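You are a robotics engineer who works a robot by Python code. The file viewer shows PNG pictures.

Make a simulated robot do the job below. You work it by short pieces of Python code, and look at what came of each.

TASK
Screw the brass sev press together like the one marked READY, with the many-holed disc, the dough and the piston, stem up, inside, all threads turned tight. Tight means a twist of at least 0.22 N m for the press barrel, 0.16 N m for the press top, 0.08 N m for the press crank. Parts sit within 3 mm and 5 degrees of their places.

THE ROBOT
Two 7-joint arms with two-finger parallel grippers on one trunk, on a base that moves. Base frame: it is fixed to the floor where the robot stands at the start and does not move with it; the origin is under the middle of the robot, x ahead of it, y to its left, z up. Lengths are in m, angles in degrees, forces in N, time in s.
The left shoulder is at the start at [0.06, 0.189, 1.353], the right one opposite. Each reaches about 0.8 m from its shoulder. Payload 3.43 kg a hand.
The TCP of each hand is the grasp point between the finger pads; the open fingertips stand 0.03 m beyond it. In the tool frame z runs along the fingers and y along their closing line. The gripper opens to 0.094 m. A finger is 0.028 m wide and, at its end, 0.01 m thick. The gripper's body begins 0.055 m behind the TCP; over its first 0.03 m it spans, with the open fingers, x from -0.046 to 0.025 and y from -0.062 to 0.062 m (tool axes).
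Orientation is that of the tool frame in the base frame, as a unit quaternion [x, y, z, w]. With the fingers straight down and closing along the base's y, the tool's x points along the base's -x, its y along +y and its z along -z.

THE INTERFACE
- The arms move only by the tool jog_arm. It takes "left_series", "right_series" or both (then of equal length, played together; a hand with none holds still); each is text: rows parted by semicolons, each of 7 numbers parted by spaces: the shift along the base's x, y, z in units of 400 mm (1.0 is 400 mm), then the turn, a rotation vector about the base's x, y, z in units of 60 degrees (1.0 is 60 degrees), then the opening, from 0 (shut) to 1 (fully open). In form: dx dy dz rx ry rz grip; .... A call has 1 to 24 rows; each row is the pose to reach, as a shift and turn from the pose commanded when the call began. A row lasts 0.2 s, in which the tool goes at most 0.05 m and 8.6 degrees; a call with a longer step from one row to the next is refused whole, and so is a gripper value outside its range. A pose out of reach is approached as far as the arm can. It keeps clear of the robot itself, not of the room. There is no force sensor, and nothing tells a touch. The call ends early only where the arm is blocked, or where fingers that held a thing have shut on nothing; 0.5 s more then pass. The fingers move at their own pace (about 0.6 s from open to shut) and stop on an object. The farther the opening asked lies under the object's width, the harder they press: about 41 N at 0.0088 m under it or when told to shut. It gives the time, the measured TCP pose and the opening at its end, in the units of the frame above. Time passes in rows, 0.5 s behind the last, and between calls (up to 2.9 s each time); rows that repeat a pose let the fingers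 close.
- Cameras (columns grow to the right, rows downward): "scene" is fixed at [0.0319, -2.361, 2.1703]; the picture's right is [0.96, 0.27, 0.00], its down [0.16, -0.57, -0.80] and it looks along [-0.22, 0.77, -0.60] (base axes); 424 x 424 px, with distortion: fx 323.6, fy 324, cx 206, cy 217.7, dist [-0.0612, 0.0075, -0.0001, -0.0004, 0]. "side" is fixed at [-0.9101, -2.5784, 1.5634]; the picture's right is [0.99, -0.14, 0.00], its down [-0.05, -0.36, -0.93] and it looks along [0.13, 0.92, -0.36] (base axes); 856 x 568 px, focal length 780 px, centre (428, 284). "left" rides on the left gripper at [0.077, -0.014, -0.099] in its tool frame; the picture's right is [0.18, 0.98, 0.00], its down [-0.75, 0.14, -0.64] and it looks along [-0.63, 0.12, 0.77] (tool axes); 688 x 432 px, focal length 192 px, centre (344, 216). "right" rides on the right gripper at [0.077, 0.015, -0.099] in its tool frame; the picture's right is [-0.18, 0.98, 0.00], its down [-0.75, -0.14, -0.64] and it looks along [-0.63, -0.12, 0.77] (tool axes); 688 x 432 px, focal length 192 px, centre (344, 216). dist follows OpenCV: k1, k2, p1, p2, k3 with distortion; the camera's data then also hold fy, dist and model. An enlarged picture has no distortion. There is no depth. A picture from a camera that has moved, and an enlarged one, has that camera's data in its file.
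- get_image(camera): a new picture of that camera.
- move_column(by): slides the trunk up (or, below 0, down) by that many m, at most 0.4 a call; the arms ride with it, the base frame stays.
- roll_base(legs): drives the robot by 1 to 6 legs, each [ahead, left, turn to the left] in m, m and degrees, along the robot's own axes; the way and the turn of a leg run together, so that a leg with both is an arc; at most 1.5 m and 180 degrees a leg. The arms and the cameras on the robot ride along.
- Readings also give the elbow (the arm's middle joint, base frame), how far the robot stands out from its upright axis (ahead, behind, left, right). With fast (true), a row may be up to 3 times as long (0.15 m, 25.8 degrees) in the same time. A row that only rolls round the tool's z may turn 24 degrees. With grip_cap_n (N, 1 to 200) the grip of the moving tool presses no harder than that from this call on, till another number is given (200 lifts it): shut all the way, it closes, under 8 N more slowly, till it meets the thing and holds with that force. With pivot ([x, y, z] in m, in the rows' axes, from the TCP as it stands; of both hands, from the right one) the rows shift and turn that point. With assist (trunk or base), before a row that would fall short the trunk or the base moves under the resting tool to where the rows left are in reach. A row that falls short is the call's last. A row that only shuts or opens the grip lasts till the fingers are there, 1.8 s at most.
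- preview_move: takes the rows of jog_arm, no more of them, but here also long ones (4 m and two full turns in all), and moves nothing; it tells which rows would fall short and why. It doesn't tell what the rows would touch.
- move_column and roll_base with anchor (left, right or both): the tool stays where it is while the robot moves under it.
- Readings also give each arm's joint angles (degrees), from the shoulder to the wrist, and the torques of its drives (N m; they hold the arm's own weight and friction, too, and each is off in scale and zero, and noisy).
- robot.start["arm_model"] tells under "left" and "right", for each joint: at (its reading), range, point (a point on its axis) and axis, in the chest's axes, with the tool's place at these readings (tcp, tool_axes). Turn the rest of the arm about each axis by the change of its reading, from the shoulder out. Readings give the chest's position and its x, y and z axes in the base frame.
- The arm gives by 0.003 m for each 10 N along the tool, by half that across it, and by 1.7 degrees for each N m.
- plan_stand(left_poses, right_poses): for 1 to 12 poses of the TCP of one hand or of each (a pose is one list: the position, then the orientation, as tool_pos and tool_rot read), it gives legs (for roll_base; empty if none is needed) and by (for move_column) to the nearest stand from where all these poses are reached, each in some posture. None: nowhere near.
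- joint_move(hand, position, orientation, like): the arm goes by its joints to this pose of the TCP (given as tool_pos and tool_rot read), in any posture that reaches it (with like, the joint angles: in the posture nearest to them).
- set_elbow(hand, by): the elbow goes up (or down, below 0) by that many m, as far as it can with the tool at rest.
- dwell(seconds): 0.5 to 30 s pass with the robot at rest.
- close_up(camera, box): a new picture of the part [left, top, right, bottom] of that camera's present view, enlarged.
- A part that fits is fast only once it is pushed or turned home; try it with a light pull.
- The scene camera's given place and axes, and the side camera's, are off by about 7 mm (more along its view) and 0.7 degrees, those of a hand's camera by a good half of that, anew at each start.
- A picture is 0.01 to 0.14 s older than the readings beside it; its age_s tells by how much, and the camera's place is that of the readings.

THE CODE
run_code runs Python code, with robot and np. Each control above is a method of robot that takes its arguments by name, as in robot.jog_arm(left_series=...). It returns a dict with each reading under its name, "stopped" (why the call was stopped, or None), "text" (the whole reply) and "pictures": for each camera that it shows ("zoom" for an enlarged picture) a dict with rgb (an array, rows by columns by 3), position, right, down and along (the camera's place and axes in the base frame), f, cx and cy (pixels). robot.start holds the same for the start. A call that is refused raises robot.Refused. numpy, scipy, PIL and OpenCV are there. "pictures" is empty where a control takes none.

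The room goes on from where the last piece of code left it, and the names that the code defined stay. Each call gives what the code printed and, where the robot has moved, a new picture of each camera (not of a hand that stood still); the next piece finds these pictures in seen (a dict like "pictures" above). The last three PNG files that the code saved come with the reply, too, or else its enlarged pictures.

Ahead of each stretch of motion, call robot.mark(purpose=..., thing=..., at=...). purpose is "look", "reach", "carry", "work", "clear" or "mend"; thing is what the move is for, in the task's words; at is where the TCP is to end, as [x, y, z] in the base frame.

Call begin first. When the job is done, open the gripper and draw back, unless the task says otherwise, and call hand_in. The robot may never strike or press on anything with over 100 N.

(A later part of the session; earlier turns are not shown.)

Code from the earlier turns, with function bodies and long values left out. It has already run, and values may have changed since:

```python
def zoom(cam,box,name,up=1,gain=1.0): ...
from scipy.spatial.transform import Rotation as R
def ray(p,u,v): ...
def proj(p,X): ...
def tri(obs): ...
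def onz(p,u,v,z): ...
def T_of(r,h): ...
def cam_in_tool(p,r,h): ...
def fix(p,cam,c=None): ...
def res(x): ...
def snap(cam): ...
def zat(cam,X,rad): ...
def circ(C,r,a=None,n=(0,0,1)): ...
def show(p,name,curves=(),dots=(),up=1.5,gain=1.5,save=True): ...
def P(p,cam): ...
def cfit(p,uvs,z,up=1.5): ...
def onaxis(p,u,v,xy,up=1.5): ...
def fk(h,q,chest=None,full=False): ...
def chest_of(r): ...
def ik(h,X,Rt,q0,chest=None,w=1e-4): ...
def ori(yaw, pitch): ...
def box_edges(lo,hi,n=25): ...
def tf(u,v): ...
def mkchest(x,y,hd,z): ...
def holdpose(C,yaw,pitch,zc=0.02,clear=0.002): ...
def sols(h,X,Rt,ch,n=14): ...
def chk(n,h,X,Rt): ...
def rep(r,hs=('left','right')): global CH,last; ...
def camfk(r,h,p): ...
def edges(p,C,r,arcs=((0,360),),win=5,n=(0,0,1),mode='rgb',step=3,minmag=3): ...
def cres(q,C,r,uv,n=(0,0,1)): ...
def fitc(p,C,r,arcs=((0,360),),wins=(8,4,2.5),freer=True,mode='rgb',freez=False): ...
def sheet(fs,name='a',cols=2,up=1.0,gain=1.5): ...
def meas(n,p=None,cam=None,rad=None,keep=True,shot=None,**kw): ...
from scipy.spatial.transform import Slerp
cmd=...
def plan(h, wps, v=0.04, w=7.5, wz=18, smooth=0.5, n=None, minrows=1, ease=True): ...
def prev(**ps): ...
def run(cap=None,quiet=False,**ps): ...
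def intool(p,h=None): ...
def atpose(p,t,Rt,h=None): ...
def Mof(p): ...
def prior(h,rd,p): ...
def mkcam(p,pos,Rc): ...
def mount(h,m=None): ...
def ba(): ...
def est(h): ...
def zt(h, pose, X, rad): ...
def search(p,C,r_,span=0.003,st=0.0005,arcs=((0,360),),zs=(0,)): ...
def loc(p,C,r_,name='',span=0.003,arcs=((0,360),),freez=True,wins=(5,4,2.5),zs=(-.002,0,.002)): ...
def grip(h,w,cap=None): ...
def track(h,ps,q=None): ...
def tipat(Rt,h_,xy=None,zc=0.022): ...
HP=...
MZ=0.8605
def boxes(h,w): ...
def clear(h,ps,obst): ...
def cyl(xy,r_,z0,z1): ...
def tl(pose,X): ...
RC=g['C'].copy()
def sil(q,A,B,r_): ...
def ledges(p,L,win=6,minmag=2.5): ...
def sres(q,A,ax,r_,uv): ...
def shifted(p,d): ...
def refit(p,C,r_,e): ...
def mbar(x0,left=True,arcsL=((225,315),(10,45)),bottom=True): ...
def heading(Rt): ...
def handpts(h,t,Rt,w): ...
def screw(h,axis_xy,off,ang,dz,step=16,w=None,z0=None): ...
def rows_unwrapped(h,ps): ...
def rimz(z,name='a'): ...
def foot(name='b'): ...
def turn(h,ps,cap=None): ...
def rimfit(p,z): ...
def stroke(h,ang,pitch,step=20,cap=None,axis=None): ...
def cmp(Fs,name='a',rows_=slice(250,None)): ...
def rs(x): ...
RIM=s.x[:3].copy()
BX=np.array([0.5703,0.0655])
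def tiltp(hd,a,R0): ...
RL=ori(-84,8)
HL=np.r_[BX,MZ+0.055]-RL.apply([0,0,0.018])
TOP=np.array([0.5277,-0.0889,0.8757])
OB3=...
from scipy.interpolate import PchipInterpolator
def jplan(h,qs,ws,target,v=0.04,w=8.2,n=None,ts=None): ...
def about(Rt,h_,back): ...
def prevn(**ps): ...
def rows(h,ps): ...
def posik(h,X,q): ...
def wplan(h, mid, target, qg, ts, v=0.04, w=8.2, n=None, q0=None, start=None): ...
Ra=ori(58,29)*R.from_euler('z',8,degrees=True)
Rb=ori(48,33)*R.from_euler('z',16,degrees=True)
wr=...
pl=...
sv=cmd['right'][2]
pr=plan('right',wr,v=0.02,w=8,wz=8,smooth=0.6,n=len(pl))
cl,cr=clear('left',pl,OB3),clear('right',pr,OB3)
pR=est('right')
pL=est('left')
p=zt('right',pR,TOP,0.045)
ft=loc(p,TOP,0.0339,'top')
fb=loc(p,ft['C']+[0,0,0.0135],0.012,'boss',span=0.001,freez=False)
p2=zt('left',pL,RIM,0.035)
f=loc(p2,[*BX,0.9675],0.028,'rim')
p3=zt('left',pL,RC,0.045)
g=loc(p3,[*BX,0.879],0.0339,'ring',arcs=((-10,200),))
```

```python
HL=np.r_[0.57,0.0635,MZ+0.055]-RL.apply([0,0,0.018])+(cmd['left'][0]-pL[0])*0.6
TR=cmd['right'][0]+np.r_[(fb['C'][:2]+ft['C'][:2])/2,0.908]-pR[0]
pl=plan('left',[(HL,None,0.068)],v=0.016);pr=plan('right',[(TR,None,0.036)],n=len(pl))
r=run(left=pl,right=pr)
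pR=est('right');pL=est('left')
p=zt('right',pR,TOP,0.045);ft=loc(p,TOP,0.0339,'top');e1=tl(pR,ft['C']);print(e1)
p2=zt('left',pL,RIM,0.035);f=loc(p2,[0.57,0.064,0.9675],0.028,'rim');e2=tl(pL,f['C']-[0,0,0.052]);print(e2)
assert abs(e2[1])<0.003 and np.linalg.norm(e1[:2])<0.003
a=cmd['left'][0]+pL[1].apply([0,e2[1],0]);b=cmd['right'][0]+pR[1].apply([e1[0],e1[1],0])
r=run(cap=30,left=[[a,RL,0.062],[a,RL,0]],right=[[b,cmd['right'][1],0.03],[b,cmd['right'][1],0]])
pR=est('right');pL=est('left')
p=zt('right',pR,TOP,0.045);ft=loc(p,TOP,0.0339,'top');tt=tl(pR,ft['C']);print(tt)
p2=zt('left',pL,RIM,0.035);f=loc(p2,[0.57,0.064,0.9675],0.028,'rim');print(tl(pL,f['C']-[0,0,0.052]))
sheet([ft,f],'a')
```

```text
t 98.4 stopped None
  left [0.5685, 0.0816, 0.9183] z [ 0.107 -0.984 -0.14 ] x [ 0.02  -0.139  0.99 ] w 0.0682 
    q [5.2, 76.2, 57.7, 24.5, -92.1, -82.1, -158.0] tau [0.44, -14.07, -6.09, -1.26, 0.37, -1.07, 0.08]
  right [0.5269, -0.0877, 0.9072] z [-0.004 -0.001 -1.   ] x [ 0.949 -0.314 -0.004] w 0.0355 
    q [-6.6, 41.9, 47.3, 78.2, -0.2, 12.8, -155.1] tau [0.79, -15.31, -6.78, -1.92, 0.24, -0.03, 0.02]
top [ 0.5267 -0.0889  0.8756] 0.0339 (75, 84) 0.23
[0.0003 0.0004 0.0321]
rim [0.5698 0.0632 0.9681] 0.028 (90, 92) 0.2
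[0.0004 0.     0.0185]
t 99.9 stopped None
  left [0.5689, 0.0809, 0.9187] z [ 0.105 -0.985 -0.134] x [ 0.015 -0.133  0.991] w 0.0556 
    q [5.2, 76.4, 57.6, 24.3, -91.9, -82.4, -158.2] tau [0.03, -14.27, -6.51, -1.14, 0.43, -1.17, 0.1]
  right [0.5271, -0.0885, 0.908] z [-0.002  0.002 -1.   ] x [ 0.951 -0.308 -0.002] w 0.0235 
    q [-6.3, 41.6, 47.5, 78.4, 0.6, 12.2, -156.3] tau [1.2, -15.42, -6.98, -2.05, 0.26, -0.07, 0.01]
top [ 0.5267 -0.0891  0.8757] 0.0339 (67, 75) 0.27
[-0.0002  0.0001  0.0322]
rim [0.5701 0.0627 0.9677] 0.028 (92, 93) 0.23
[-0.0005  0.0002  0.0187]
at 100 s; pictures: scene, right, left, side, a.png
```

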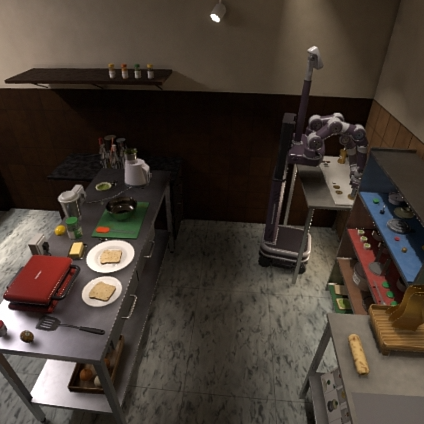

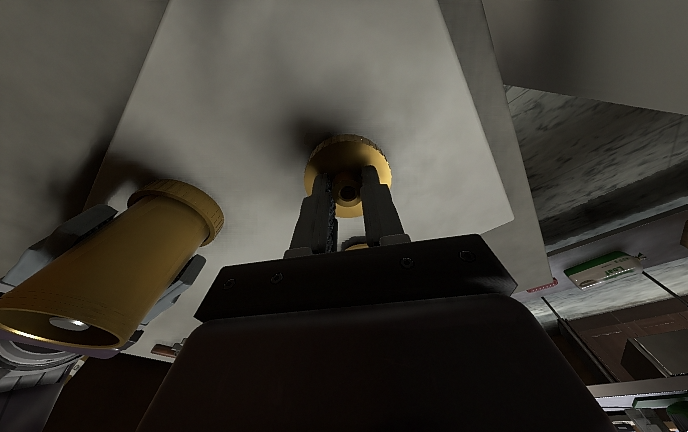

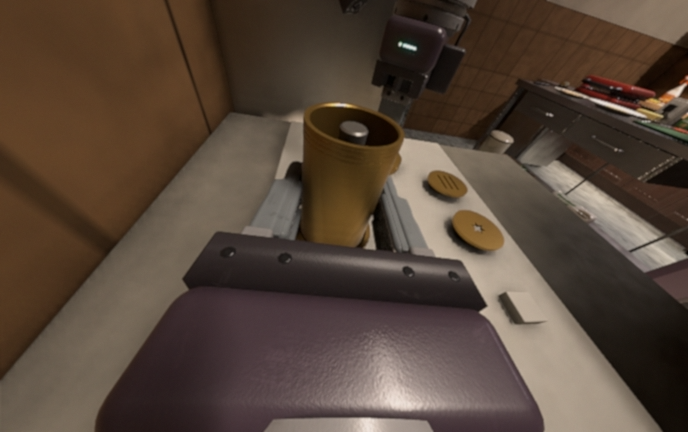

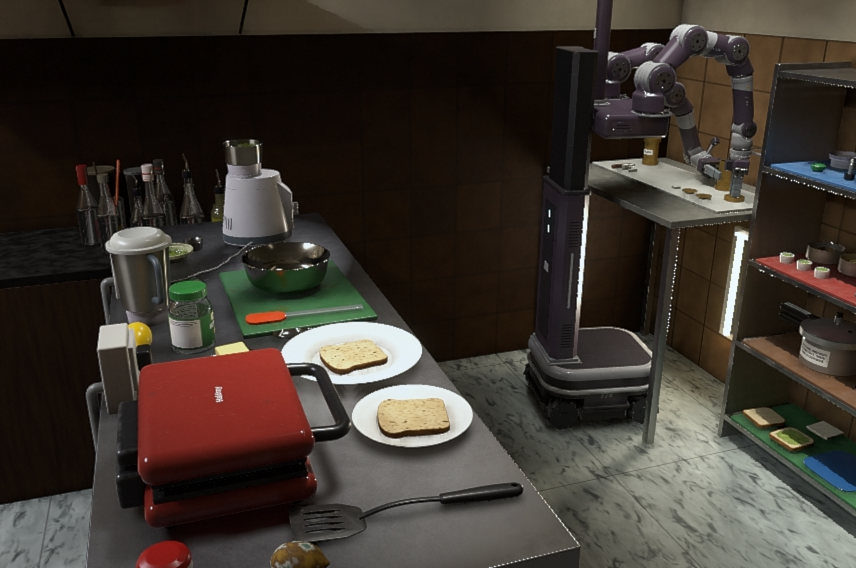

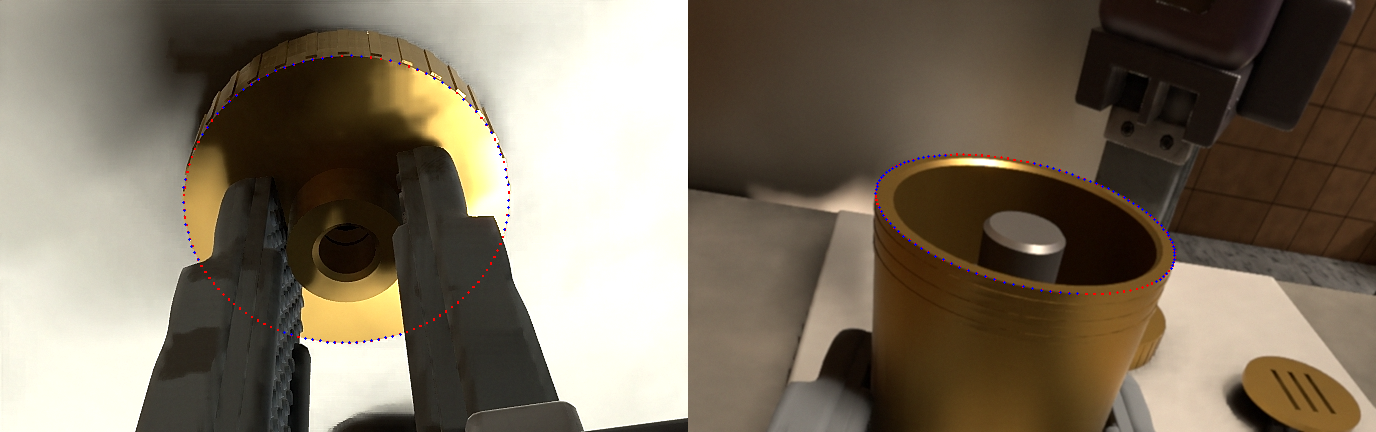

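```python
pL0=pL;RIML=f['C'].copy()
robot.mark(purpose='carry',thing='press top',at=[0.570,0.065,1.01])
t=cmd['right'][0];T=np.array([0.5702,0.066,1.022])
pr=plan('right',[(t+[0,0.002,0.05],None,None),([0.545,-0.04,1.04],ori(352,90),None),(T+[-0.002,-0.006,0.016],ori(8,90),None),(T,None,None)],v=0.034,wz=8,smooth=0.35)
OBL={'lhand':(handpts('left',*pL,0.056),0),'shelf':OB3['shelf']};print(clear('right',[[a,b,0.024] for a,b,c in pr],OBL))
print([(round(np.linalg.norm(a[:2]-BX),3),round(a[2]-0.0472-0.9677,3)) for a,b,c in pr])
r=run(right=pr)
def mtop(z,arcs=((20,170),)):
    global pR
    pR=est('right');snap('left');print(pR[0],cmd['right'][0])
    p2=zt('left',pL0,RIML+[0,0,z-0.01],0.04)
    f2=loc(p2,RIML+[0,0,z],0.0339,'topL',span=0.003,zs=np.arange(-.002,.0021,.0005),arcs=((-40,220),));print(' rel',f2['C']-RIML)
    C=pR[0]+pR[1].apply(tt);p1=zt('right',pR,C-[0,0,0.02],0.055)
    show(p2,'a',[circ(f2['C'],0.0339),circ(f2['C']-[0,0,0.015],0.0339),circ(RIML,0.028)],f2['e']);show(p1,'b',[circ(C,0.0339),circ([*C[:2],0.879],0.0339)])
    return f2
f2=mtop(0.022)
```

```text
{'lhand': (0.0578, 'f-', 9), 'shelf': (0.0791, 'cam', 0)}
[(np.float64(0.159), np.float64(-0.091)), (np.float64(0.157), np.float64(-0.061)), (np.float64(0.144), np.float64(-0.034)), (np.float64(0.128), np.float64(-0.007)), (np.float64(0.111), np.float64(0.017)), (np.float64(0.085), np.float64(0.025)), (np.float64(0.055), np.float64(0.024)), (np.float64(0.024), np.float64(0.023)), (np.float64(0.005), np.float64(0.015)), (np.float64(0.001), np.float64(0.007))]
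t 102.4 stopped None
  right [0.5703, 0.0683, 1.0223] z [-0.002 -0.006 -1.   ] x [ 0.991  0.136 -0.002] w 0.0235 
    q [-26.3, 37.5, 33.9, 72.9, -0.3, 35.8, -161.4] tau [1.24, -17.88, -8.82, -3.65, 0.19, 0.0, 0.05]
[0.5698 0.0677 1.0224] [0.5702 0.066  1.022 ]
topL [0.57   0.0662 0.9905] 0.0339 (72, 86) 0.45
 rel [-0.0001  0.0035  0.0228]
at 102 s; pictures: scene, right, side, a.png, b.png
```

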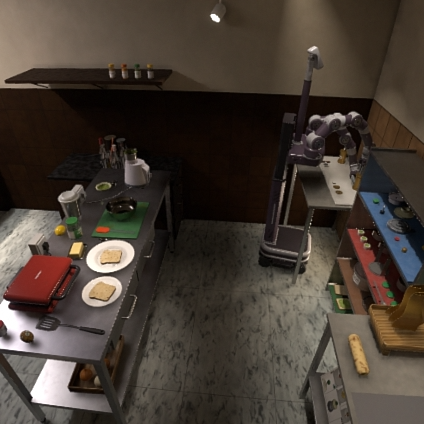

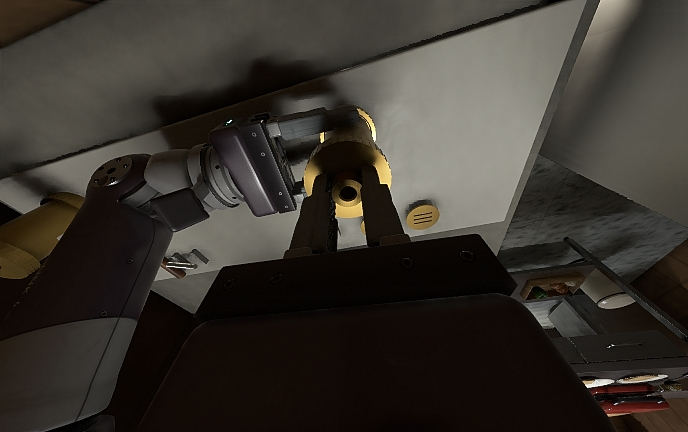

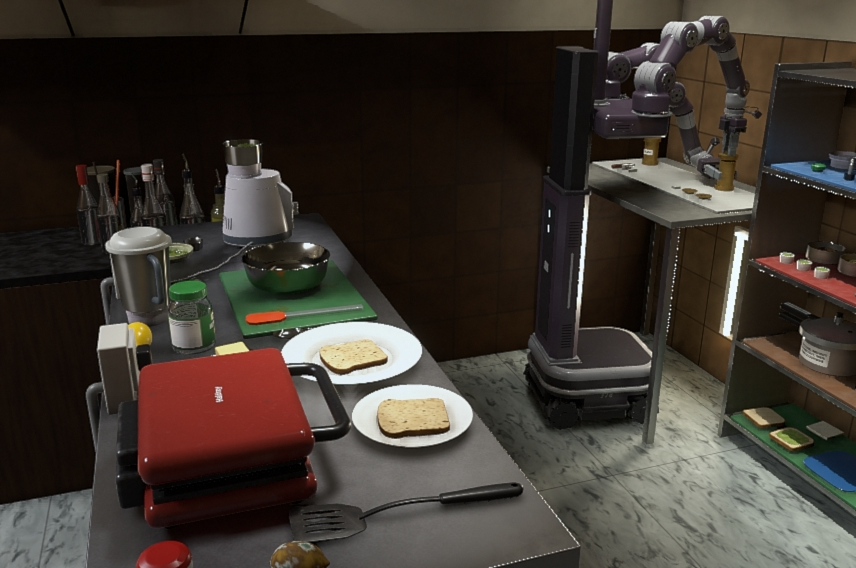

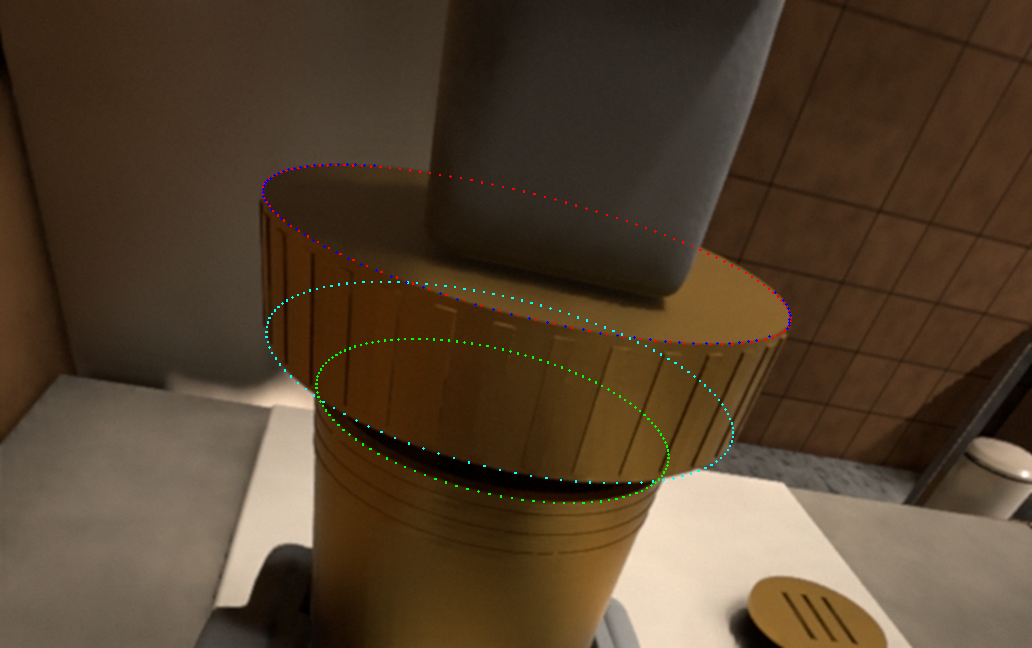

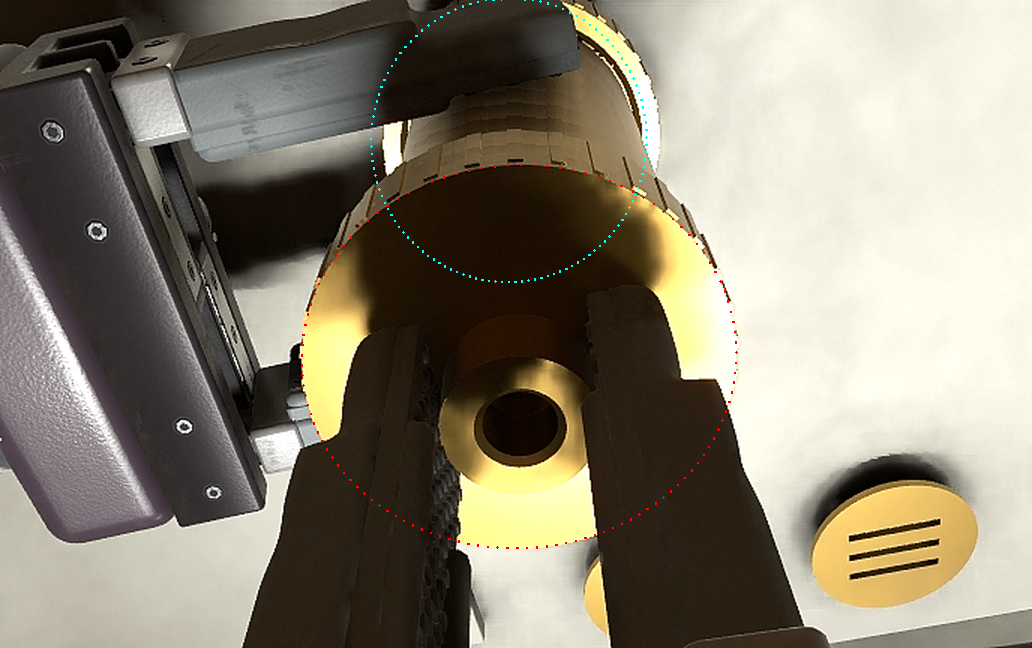

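```python
t=cmd['right'][0]
r=run(right=plan('right',[(t+[0,-0.0019,-0.0062],None,None)],v=0.003))
f2=mtop(0.0165)
```

```text
t 103.5 stopped None
  right [0.5696, 0.0655, 1.0149] z [-0.002 -0.006 -1.   ] x [ 0.991  0.136 -0.002] w 0.0235 
    q [-26.0, 38.1, 34.3, 72.8, -0.3, 34.9, -161.7] tau [0.96, -17.5, -8.84, -4.0, 0.17, -0.05, 0.04]
[0.5694 0.0649 1.0157] [0.5702 0.0641 1.0158]
topL [0.569  0.0634 0.9837] 0.0339 (65, 79) 0.45
 rel [-0.0011  0.0007  0.016 ]
at 104 s; pictures: scene, right, side, a.png, b.png
```

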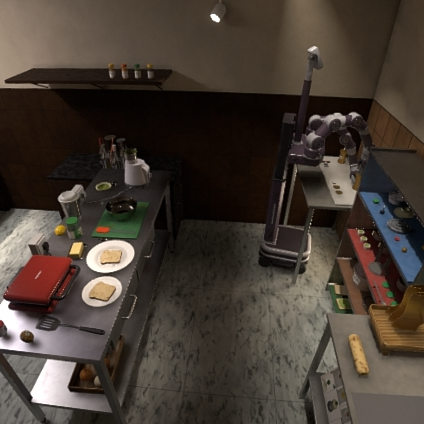

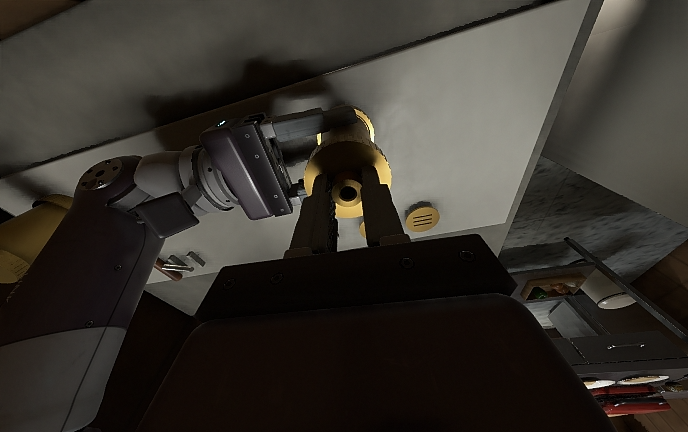

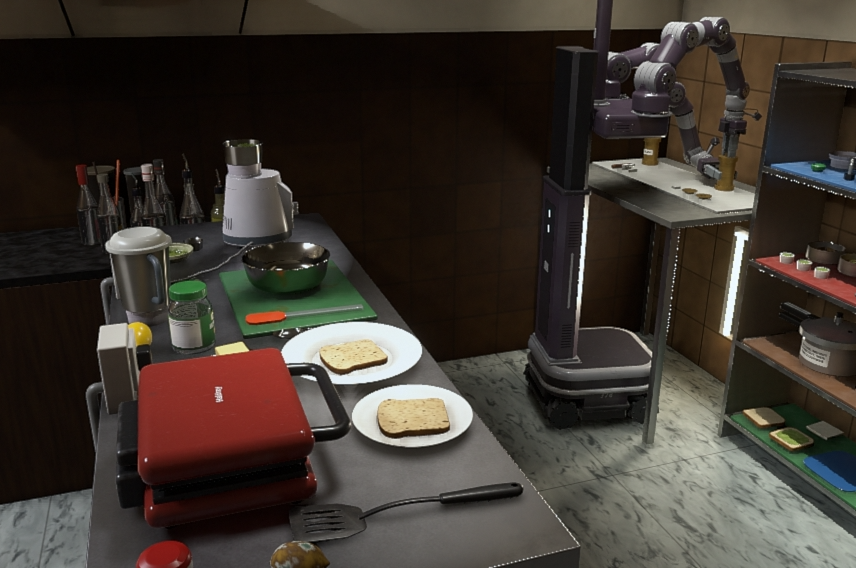

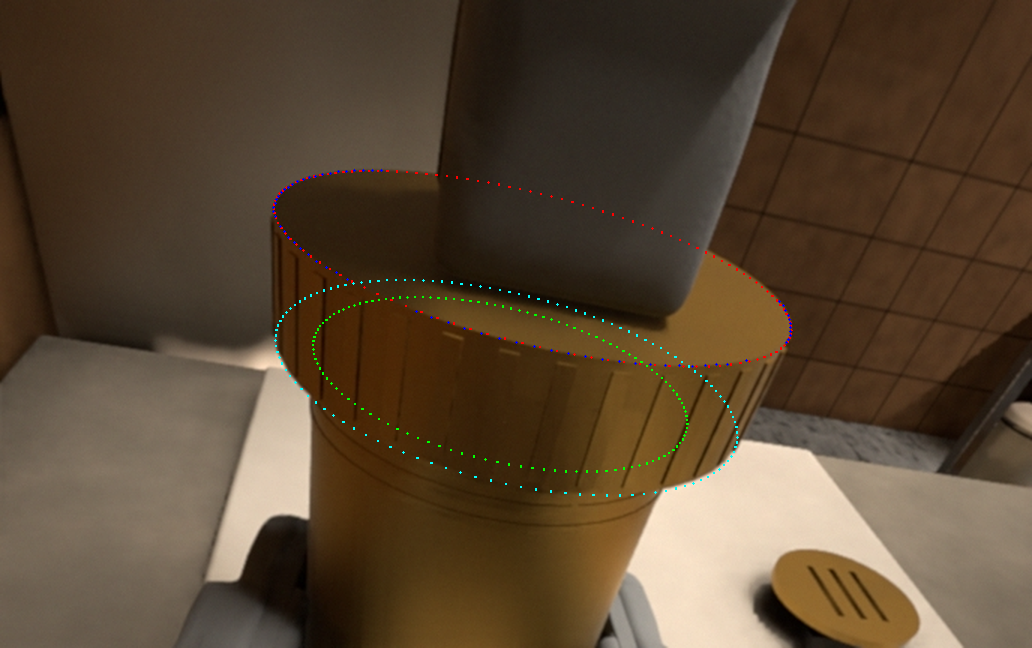

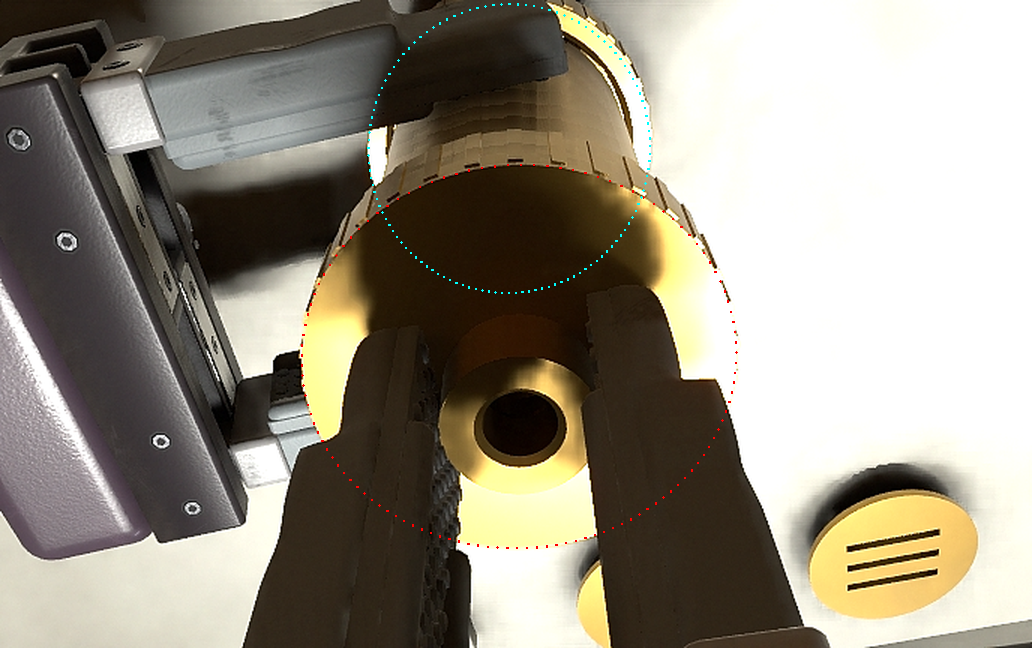

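```python
t=cmd['right'][0]
r=run(right=plan('right',[(t+[0.0008,-0.0001,-0.001],None,None),(t+[0.0008,-0.0001,-0.0078],None,None)],v=0.003,smooth=0.2))
f2=mtop(0.0098)
ps=screw('right',cmd['right'][0][:2],[0,0],-325,-0.006)
print(clear('right',[[a,b,0.035] for a,b,c in ps],OBL),robot.preview_move(right_series=rows_unwrapped('right',ps))['text'])
```

```text
t 104.7 stopped None
  right [0.5702, 0.0654, 1.0114] z [ 0.    -0.002 -1.   ] x [ 0.99   0.138 -0.   ] w 0.0235 
    q [-25.9, 38.9, 34.4, 72.3, -0.2, 34.3, -161.9] tau [3.24, -13.5, -7.17, -3.51, -0.15, -0.8, 0.01]
[0.5704 0.0651 1.0118] [0.571 0.064 1.008]
topL [0.5701 0.0628 0.979 ] 0.0339 (74, 77) 0.31
 rel [0.     0.0001 0.0113]
{'lhand': (0.038, 'f-', 21), 'shelf': (0.1891, 'cam', 4)} every row is in reach
at 105 s; pictures: scene, right, side, a.png, b.png
```

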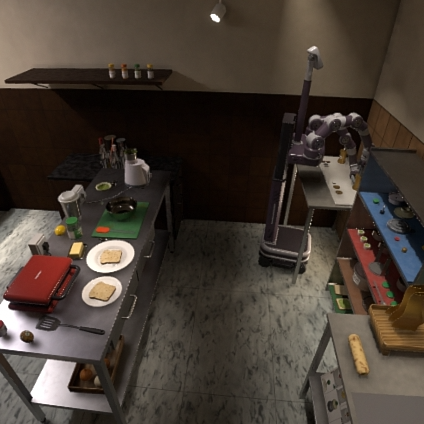

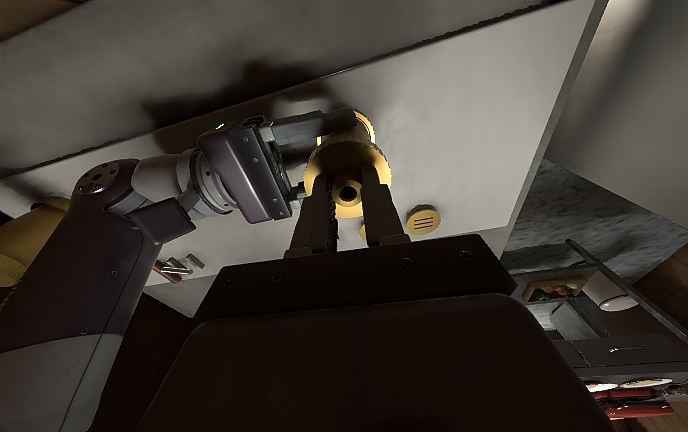

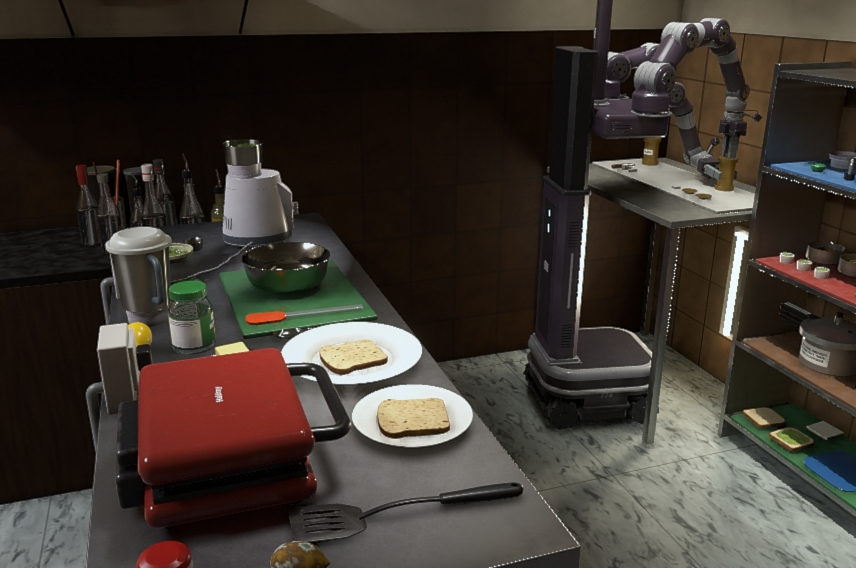

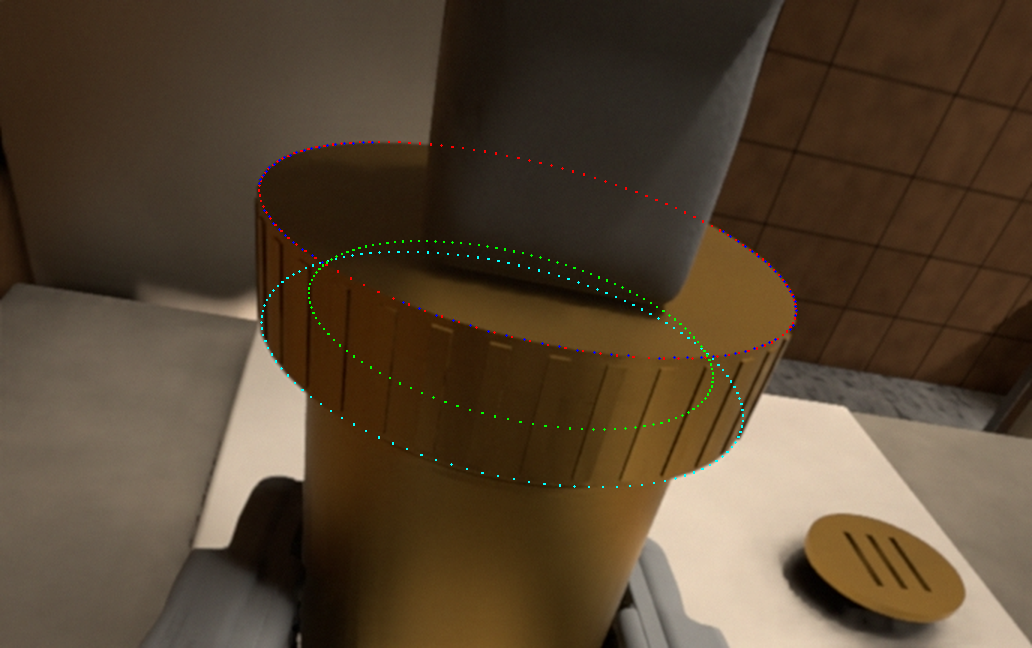

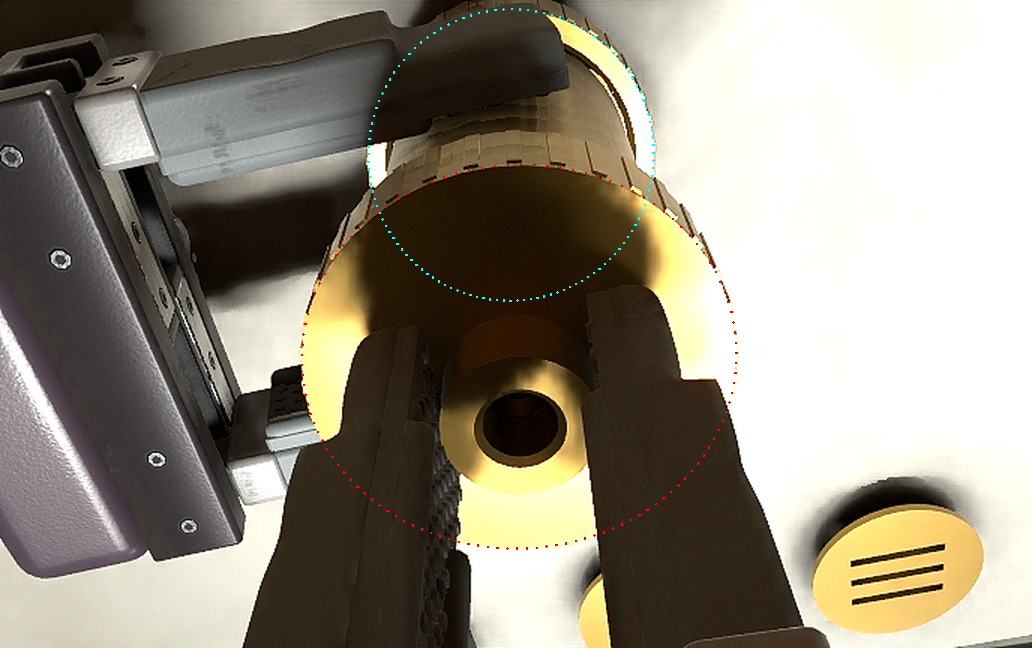

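```python
robot.mark(purpose='work',thing='press top',at=[0.570,0.065,1.004])
AR=np.array([0.5706,0.0648]);t,Rt,_=cmd['right']
r=turn('right',[[np.r_[AR,1.0092],Rt,0]]+screw('right',AR,[0,0],-324,-0.0022,step=20,z0=1.0092))
f2=mtop(0.0086)
```

```text
t 109.0 stopped None
  right [0.5705, 0.0648, 1.0074] z [ 0.001  0.003 -1.   ] x [0.723 0.691 0.003] w 0.0226 
    q [-25.9, 39.5, 33.5, 73.1, 0.1, 33.7, 162.0] tau [-0.13, -15.25, -6.93, -2.42, 0.28, 0.27, 0.09]
  cmd [0.5706 0.0648 1.007 ] 44.0 heading 43.69 other [0.569, 0.081, 0.9187] [0.0, -14.27, -6.25, -0.91, 0.33, -0.95, 0.13]
[0.5704 0.0646 1.0085] [0.5706 0.0648 1.007 ]
topL [0.5701 0.063  0.9764] 0.0339 (74, 74) 0.34
 rel [-0.      0.0003  0.0087]
at 109 s; pictures: scene, right, side, a.png, b.png
```

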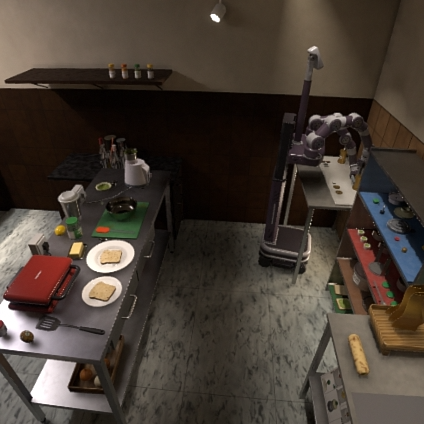

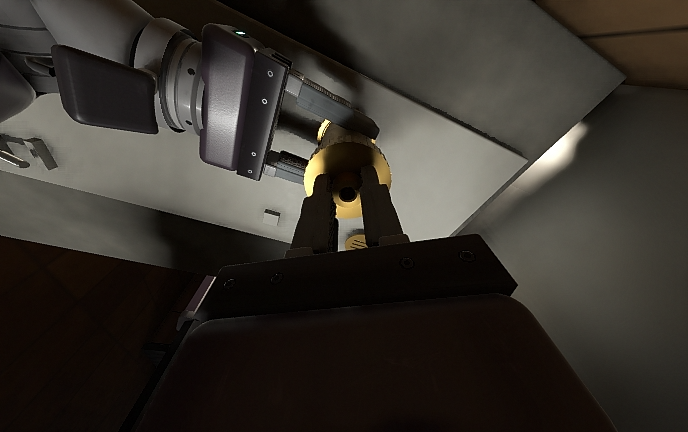

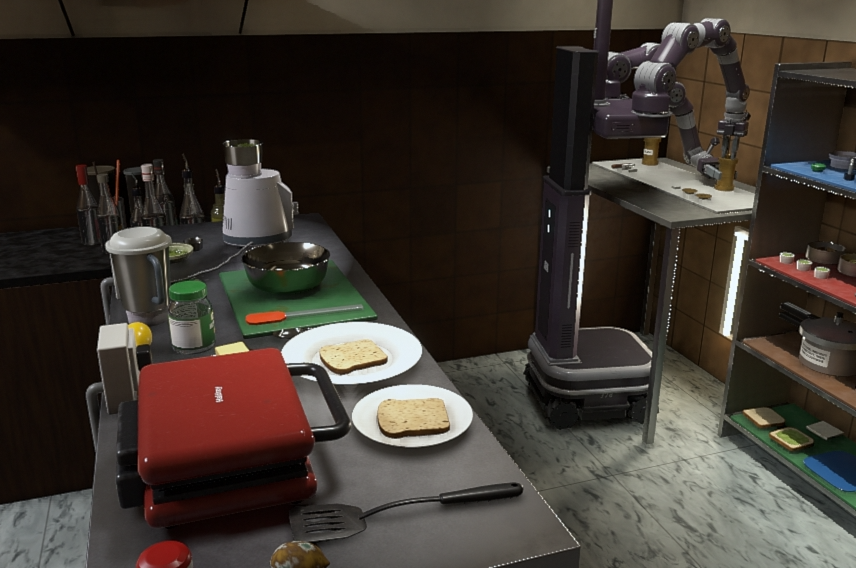

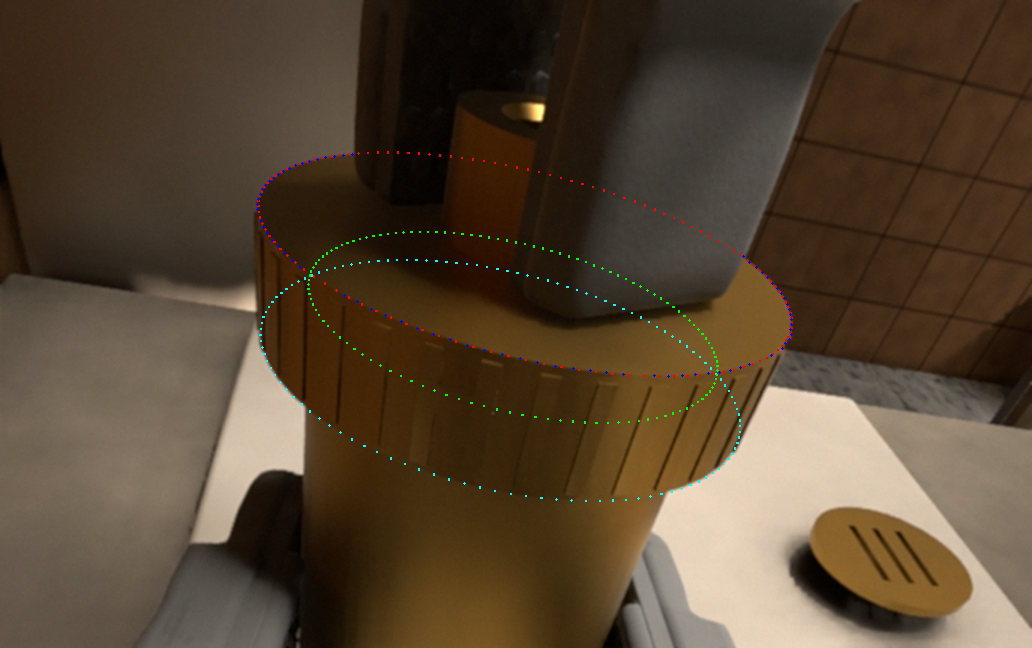

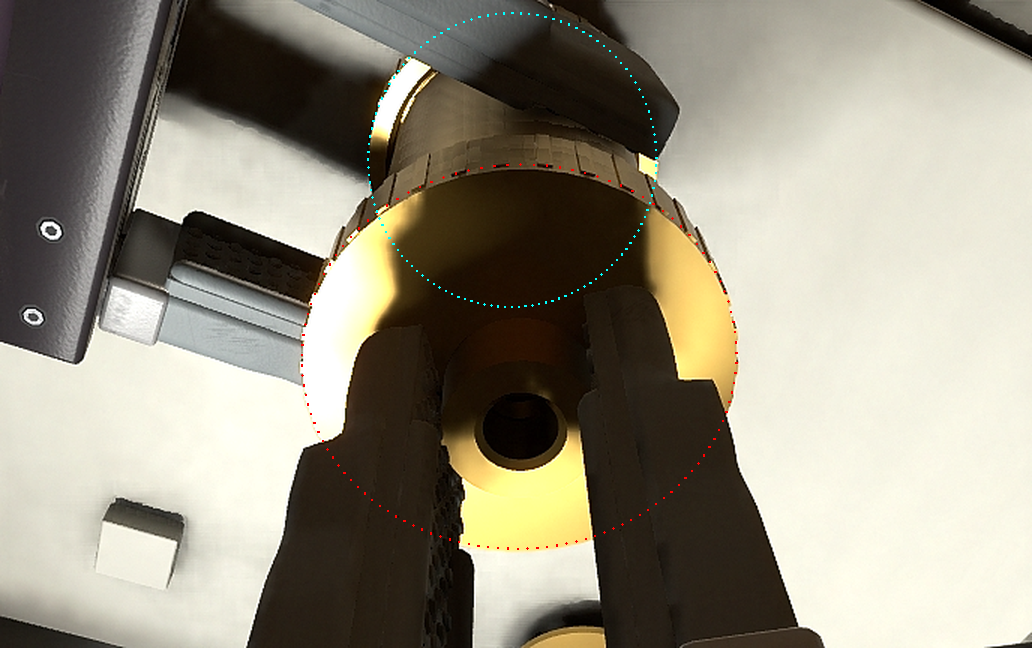

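```python
def regrip(h,ang,w,dz=0.0003,cap=None):
    t,Rt,_=cmd[h];t=t+[0,0,dz];ps=[[cmd[h][0],Rt,w],[t,Rt,w]] if abs(dz)>0.0005 else [[cmd[h][0],Rt,w]]
    ps+=screw(h,t[:2],[0,0],ang,0,step=22,w=w,z0=t[2]);ps.append([ps[-1][0],ps[-1][1],0]);return turn(h,ps,cap)
r=regrip('right',324,0.034,0.0006)
r=stroke('right',-324,0.003)
f2=mtop(0.006)
```

```text
t 114.5 stopped None
  right [0.5698, 0.0649, 1.008] z [-0.002 -0.    -1.   ] x [ 0.99   0.142 -0.002] w 0.0233 
    q [-25.8, 39.9, 32.7, 73.6, 0.2, 33.7, -162.5] tau [2.25, -15.34, -7.76, -3.28, -0.25, -0.04, 0.1]
  cmd [0.5706 0.0648 1.0076] 8.0 heading 8.14 other [0.569, 0.081, 0.9187] [0.03, -13.81, -6.37, -0.92, 0.27, -1.3, 0.13]
t 118.5 stopped None
  right [0.5705, 0.0649, 1.0052] z [-0.006 -0.002 -1.   ] x [ 0.72   0.694 -0.006] w 0.0232 
    q [-25.8, 40.8, 32.1, 73.6, -0.1, 33.7, 162.0] tau [0.89, -15.59, -8.16, -3.75, 0.02, -0.49, 0.07]
  cmd [0.5706 0.0648 1.0049] 44.0 heading 43.94 other [0.5691, 0.081, 0.9187] [-0.51, -13.98, -5.95, -1.06, 0.21, -1.47, 0.05]
[0.5699 0.0647 1.0057] [0.5706 0.0648 1.0049]
topL [0.5701 0.0629 0.9741] 0.0339 (70, 72) 0.3
 rel [-0.      0.0002  0.0064]
at 118 s; pictures: scene, side, a.png, b.png
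```

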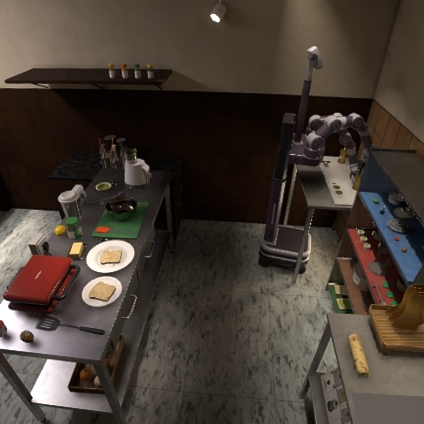

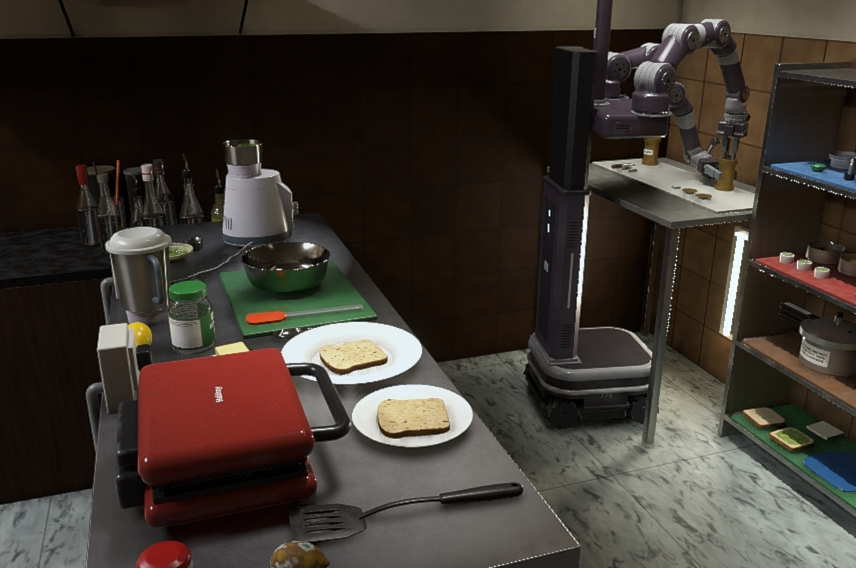

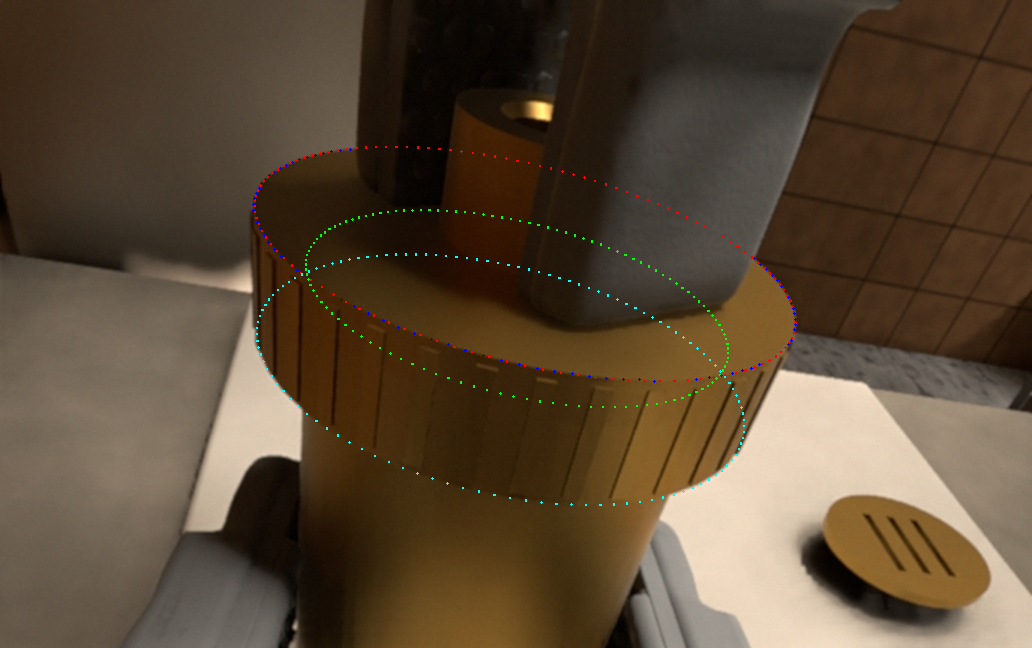

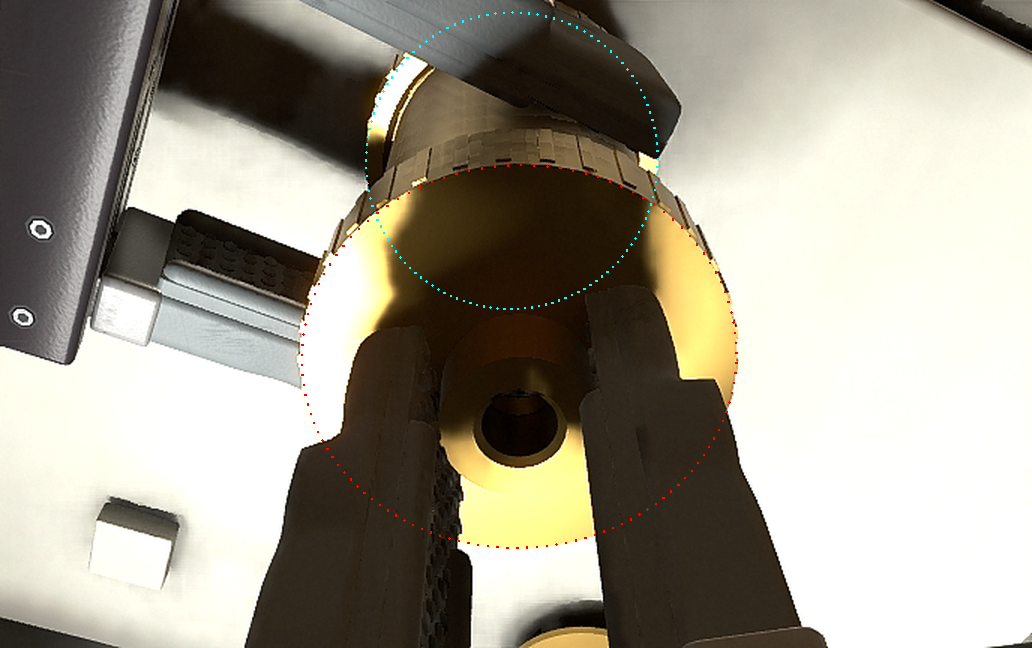

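```python
r=regrip('right',324,0.034,0.0)
for a in(-80,-60,-50,-45,-45,-44):
    r=stroke('right',a,0.003,step=18)
    if r['right_joint torques'][6]>0.17 or r['stopped']:break
f2=mtop(0.0045)
```

```text
t 123.1 stopped None
  right [0.5707, 0.0648, 1.0067] z [ 0.  0. -1.] x [0.989 0.146 0.   ] w 0.0236 
    q [-25.8, 40.7, 31.7, 74.3, 0.0, 33.2, -162.5] tau [1.98, -12.84, -5.84, -1.9, 0.04, 0.13, 0.11]
  cmd [0.5706 0.0648 1.0049] 8.0 heading 8.38 other [0.569, 0.081, 0.9187] [0.14, -14.12, -5.83, -0.91, 0.32, -1.21, 0.05]
t 124.6 stopped None
  right [0.571, 0.064, 1.006] z [-0.002  0.001 -1.   ] x [ 0.32  -0.948 -0.002] w 0.0235 
    q [-25.9, 41.0, 31.5, 74.1, 0.0, 33.4, -82.7] tau [0.73, -14.36, -7.58, -3.7, 0.34, -0.73, 0.1]
  cmd [0.5706 0.0648 1.0042] -72.0 heading -71.36 other [0.5691, 0.0811, 0.9187] [-0.52, -12.96, -6.11, -1.15, 0.09, -1.77, 0.07]
t 125.9 stopped None
  right [0.5708, 0.0639, 1.0055] z [ 0.002  0.001 -1.   ] x [-0.665 -0.747 -0.002] w 0.0232 
    q [-25.8, 41.0, 31.6, 74.2, 0.0, 33.2, -22.5] tau [2.09, -12.82, -6.5, -2.8, -0.07, -0.26, 0.04]
  cmd [0.5706 0.0648 1.0037] -132.0 heading -131.69 other [0.569, 0.0811, 0.9187] [-0.49, -13.74, -5.8, -0.96, 0.13, -1.54, 0.15]
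t 127.0 stopped None
  right [0.57, 0.0653, 1.0039] z [ 0.  0. -1.] x [-1.     0.028  0.   ] w 0.0232 
    q [-25.8, 41.0, 31.5, 74.3, 0.0, 33.1, 27.4] tau [2.35, -14.38, -6.83, -2.7, 0.11, -0.23, 0.07]
  cmd [0.5706 0.0648 1.0033] 178.0 heading 178.4 other [0.569, 0.0811, 0.9187] [-0.32, -12.79, -6.48, -1.12, 0.18, -1.68, 0.19]
t 128.1 stopped None
  right [0.57, 0.0653, 1.0035] z [ 0.  0. -1.] x [-0.688  0.726  0.   ] w 0.0231 
    q [-25.9, 41.1, 31.5, 74.3, 0.0, 33.1, 72.4] tau [0.38, -14.28, -6.94, -2.84, 0.36, -0.32, 0.07]
  cmd [0.5706 0.0648 1.0029] 133.0 heading 133.48 other [0.569, 0.0811, 0.9187] [-0.54, -12.96, -6.44, -0.94, 0.27, -1.68, 0.09]
t 129.2 stopped None
  right [0.5702, 0.065, 1.0048] z [-0.001  0.001 -1.   ] x [0.025 1.    0.001] w 0.0228 
    q [-25.9, 41.2, 31.4, 74.2, 0.0, 33.0, 117.3] tau [3.41, -13.85, -6.89, -2.93, 0.09, -0.01, 0.15]
  cmd [0.5706 0.0648 1.0026] 88.0 heading 88.54 other [0.569, 0.0811, 0.9187] [-0.61, -13.2, -6.72, -0.99, 0.26, -1.58, 0.17]
t 130.6 stopped None
  right [0.5705, 0.0652, 1.0046] z [ 0.  0. -1.] x [0.71  0.704 0.   ] w 0.0236 
    q [-25.9, 41.2, 31.4, 74.3, 0.0, 32.9, 161.2] tau [1.98, -13.29, -6.22, -2.17, 0.12, 0.37, 0.29]
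  cmd [0.5706 0.0648 1.0022] 44.0 heading 44.77 other [0.569, 0.0811, 0.9188] [0.38, -13.84, -6.0, -0.53, 0.21, -1.19, 0.22]
[0.5703 0.0653 1.005 ] [0.5706 0.0648 1.0022]
topL [0.5701 0.0632 0.973 ] 0.0339 (65, 66) 0.25
 rel [-0.      0.0004  0.0053]
at 131 s; pictures: scene, side, a.png, b.png
```

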